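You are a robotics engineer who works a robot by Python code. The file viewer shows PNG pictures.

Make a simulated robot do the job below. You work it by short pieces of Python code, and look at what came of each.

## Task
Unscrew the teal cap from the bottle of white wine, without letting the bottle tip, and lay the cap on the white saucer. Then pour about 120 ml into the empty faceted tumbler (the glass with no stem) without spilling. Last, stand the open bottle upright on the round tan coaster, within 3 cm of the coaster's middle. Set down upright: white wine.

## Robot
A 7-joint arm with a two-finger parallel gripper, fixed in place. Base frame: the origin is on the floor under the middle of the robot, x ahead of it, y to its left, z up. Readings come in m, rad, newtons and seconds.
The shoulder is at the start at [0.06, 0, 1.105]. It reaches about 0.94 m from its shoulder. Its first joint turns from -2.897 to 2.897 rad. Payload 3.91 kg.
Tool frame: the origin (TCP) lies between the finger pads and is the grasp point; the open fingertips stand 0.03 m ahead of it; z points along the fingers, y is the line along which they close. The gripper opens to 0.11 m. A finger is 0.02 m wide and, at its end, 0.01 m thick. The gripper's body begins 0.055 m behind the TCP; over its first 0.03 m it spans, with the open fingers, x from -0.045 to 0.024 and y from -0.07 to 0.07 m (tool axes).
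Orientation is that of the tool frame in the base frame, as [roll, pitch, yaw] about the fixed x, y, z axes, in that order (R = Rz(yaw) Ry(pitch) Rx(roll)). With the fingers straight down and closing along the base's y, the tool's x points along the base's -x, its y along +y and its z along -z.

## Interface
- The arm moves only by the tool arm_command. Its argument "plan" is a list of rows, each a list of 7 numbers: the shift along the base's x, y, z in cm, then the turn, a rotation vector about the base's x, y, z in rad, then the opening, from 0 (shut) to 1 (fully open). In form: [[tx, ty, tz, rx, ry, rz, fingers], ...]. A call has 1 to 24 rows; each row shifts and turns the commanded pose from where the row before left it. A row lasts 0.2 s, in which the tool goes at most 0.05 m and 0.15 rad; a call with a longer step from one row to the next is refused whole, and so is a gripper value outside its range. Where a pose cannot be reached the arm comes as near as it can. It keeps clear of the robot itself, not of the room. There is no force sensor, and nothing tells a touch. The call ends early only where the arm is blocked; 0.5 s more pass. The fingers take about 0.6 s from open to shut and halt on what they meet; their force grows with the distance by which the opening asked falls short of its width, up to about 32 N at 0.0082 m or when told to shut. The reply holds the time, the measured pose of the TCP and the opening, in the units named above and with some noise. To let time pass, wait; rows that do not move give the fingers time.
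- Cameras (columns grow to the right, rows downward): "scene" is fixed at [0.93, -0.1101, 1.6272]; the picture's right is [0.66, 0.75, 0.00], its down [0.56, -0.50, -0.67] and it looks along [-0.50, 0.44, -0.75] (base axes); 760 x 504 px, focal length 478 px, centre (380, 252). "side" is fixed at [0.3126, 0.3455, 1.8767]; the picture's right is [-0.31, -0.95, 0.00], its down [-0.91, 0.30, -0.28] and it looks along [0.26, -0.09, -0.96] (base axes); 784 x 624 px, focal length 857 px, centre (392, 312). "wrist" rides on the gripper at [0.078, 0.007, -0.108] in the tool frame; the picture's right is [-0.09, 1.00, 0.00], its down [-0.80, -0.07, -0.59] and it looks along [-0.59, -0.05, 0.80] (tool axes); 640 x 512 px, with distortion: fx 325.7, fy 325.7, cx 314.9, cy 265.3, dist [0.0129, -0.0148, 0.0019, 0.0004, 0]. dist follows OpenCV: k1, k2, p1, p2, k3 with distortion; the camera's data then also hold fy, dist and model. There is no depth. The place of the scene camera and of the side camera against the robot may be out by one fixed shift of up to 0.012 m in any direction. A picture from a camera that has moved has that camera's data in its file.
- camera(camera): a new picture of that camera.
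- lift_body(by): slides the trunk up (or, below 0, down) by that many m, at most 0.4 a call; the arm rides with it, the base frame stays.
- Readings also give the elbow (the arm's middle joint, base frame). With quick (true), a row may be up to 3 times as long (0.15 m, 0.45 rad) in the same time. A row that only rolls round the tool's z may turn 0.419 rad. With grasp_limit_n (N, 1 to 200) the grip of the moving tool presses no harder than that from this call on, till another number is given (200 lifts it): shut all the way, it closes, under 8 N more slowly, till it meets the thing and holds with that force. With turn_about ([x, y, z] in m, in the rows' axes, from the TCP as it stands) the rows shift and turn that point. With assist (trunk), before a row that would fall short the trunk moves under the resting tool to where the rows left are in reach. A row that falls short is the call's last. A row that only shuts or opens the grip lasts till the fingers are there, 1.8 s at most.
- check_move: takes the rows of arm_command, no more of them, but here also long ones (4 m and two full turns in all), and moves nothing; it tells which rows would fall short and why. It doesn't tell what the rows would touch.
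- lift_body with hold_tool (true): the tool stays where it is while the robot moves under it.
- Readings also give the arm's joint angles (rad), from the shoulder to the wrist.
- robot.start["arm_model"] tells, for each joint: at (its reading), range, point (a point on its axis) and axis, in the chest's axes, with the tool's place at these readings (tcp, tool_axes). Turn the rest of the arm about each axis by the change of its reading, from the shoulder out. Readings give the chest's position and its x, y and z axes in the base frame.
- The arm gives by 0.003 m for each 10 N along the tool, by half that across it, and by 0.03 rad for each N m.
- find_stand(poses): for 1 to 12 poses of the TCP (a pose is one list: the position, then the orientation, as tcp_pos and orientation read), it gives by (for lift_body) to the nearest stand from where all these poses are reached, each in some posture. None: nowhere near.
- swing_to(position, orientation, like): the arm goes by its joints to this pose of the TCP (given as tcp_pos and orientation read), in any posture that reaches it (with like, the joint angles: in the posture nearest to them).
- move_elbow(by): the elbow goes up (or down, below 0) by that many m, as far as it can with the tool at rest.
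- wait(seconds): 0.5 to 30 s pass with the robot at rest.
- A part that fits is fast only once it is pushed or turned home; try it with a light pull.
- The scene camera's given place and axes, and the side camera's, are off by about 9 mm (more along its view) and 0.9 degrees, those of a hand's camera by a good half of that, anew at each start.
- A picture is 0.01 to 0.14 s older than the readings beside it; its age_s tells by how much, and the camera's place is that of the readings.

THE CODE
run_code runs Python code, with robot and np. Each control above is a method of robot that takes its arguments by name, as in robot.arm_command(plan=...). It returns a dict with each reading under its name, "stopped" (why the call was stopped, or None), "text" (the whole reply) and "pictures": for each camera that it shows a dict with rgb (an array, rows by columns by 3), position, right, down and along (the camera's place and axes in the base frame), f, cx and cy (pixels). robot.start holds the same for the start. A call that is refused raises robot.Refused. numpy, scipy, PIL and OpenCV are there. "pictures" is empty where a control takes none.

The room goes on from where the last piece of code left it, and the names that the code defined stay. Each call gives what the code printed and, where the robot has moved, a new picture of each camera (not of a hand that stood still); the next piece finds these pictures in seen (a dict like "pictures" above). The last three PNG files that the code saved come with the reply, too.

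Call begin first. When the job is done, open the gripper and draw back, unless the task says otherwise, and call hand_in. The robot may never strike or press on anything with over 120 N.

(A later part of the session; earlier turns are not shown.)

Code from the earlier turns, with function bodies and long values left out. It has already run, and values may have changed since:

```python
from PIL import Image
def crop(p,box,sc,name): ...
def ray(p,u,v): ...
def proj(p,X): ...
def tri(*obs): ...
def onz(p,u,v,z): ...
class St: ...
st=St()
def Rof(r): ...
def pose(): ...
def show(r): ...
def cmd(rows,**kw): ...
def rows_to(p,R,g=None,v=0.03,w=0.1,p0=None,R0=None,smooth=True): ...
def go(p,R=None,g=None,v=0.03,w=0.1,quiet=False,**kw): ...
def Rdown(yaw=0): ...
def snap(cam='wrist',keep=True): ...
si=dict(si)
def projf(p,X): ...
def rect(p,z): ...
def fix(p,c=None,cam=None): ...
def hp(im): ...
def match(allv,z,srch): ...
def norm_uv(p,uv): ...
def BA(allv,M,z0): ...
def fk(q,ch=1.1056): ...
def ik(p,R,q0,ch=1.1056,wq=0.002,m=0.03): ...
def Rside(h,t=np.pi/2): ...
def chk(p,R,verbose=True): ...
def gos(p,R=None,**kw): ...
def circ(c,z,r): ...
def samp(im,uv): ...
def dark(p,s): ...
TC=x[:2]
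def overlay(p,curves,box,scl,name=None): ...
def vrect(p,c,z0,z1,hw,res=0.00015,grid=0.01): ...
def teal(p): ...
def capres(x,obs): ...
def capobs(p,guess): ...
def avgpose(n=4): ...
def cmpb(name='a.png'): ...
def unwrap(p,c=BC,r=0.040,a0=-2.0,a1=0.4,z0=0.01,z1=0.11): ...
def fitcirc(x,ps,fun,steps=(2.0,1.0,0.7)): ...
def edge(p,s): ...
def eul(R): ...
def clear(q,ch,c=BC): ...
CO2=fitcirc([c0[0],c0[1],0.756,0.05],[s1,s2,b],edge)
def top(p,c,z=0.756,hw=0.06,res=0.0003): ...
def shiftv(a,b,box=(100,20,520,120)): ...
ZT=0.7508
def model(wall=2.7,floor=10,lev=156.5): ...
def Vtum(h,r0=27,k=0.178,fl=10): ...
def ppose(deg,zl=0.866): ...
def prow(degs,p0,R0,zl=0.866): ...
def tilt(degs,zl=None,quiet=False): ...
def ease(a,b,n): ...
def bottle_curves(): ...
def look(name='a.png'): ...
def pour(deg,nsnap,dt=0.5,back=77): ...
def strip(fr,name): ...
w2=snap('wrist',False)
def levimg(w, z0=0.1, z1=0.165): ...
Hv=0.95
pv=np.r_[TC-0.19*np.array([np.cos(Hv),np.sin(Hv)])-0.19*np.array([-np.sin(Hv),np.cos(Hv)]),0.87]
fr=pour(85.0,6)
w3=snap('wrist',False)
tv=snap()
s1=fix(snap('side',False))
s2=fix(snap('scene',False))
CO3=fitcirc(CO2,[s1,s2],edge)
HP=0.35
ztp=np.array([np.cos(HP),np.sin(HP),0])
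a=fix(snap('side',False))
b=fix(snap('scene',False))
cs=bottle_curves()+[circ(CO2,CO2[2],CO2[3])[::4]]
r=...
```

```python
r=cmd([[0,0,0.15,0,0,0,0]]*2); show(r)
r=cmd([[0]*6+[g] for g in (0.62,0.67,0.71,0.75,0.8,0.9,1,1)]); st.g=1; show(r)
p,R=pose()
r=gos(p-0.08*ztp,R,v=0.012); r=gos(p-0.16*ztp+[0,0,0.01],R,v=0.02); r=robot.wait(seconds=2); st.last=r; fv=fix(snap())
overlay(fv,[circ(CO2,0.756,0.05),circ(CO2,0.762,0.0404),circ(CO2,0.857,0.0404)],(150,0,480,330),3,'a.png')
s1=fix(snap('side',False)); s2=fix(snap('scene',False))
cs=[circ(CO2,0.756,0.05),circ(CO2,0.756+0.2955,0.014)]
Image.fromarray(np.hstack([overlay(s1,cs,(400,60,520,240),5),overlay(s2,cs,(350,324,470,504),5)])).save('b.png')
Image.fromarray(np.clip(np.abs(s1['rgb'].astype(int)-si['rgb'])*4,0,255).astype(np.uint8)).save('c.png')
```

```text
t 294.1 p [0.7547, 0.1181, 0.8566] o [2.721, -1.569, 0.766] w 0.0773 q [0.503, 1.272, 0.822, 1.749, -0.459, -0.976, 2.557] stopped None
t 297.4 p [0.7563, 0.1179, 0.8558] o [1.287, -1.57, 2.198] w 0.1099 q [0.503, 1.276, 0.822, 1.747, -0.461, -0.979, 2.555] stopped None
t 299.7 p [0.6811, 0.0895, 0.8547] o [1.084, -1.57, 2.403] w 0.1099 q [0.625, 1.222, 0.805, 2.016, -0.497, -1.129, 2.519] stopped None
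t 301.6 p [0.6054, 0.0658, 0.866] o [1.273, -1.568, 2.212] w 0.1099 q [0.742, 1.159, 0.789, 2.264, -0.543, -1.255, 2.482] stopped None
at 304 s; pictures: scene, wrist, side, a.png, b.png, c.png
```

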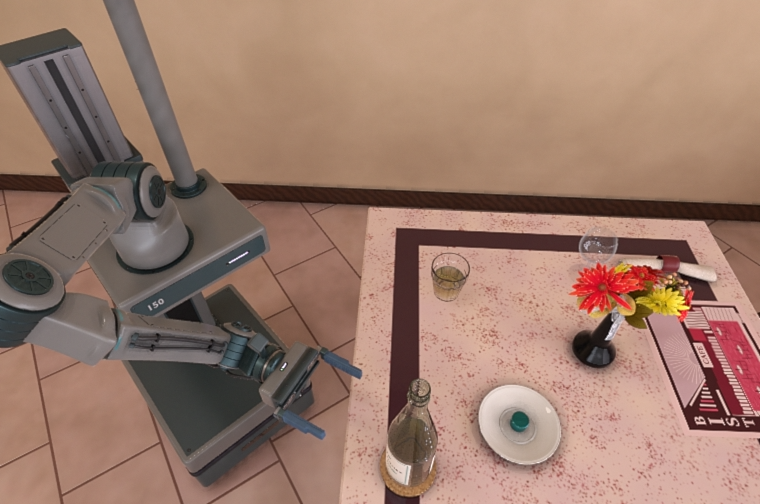

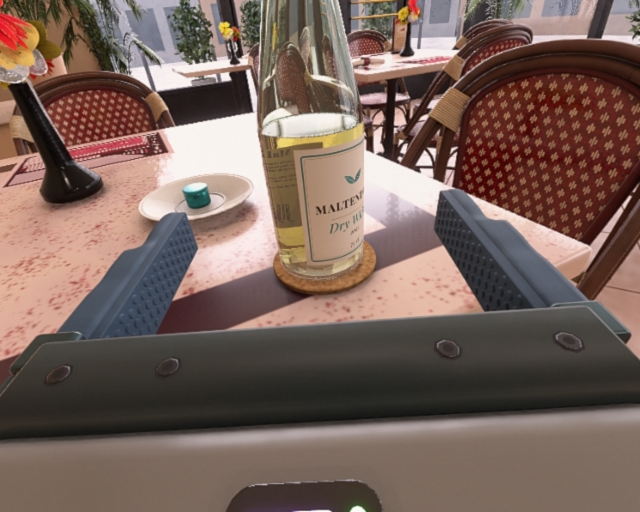

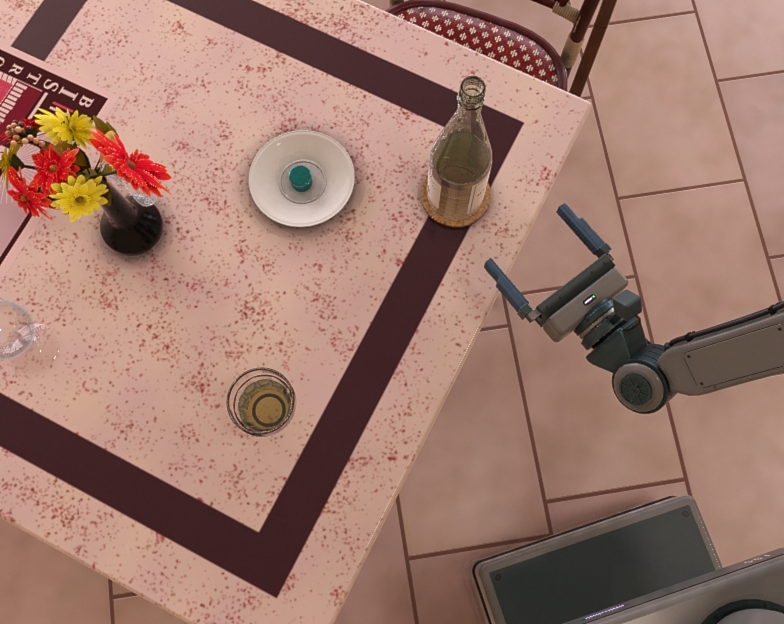

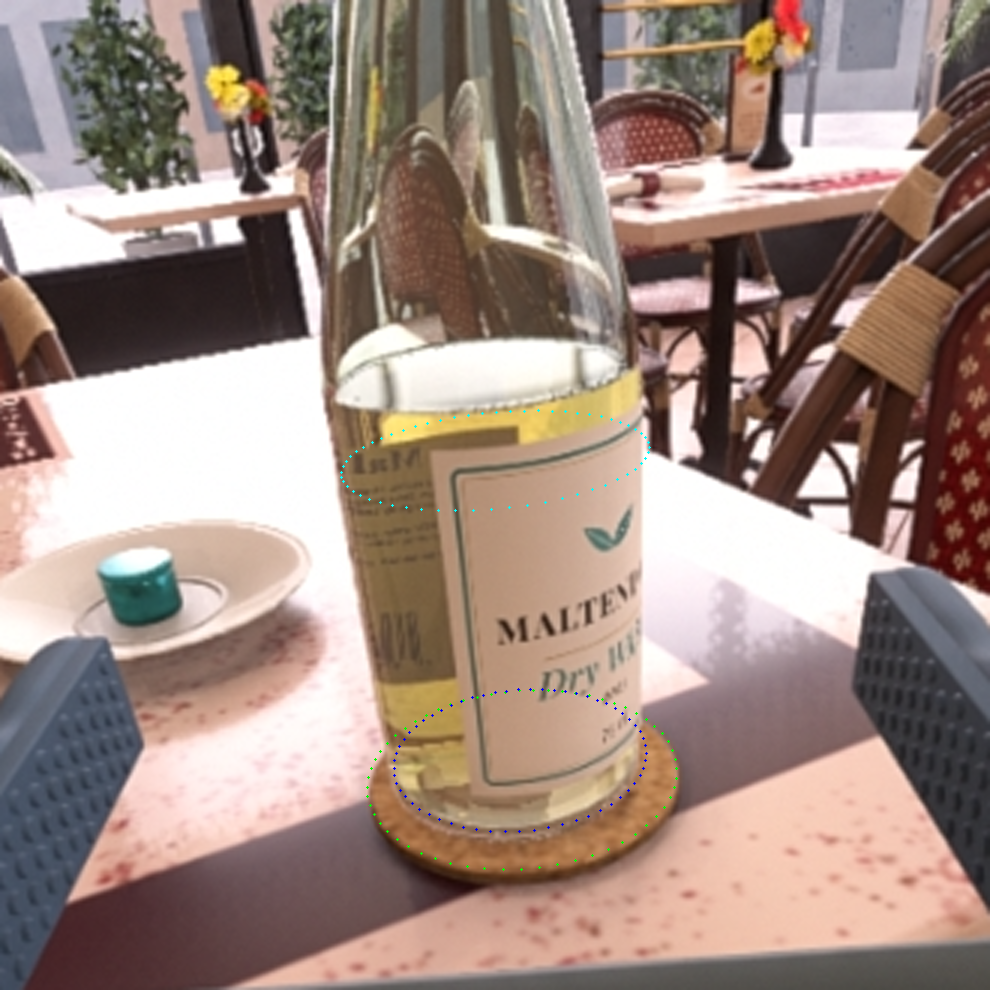

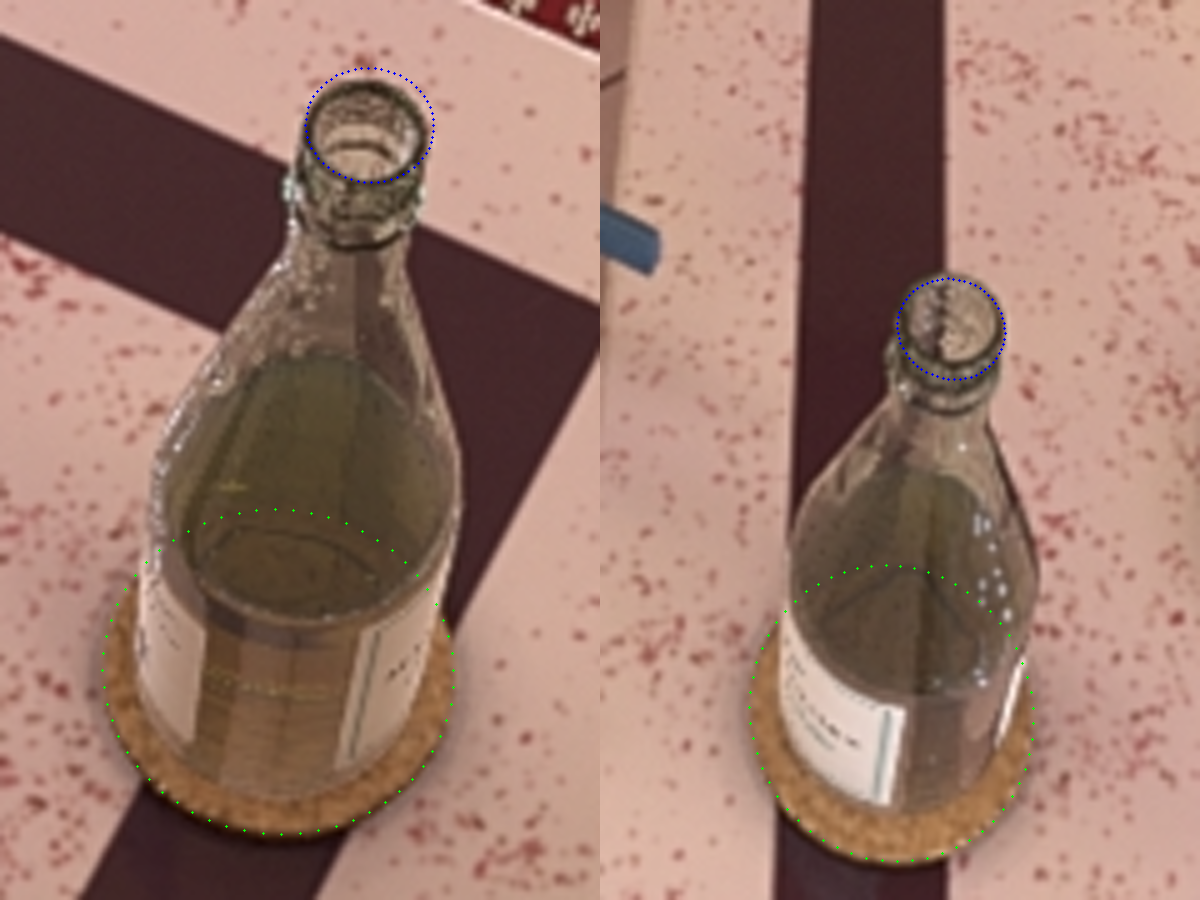

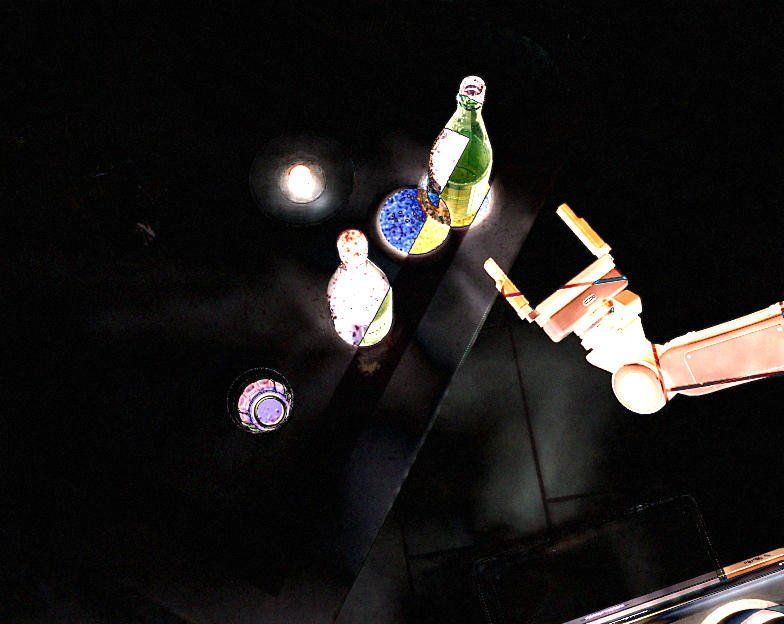

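Request:
hand_in()

```text
Handed in.
```

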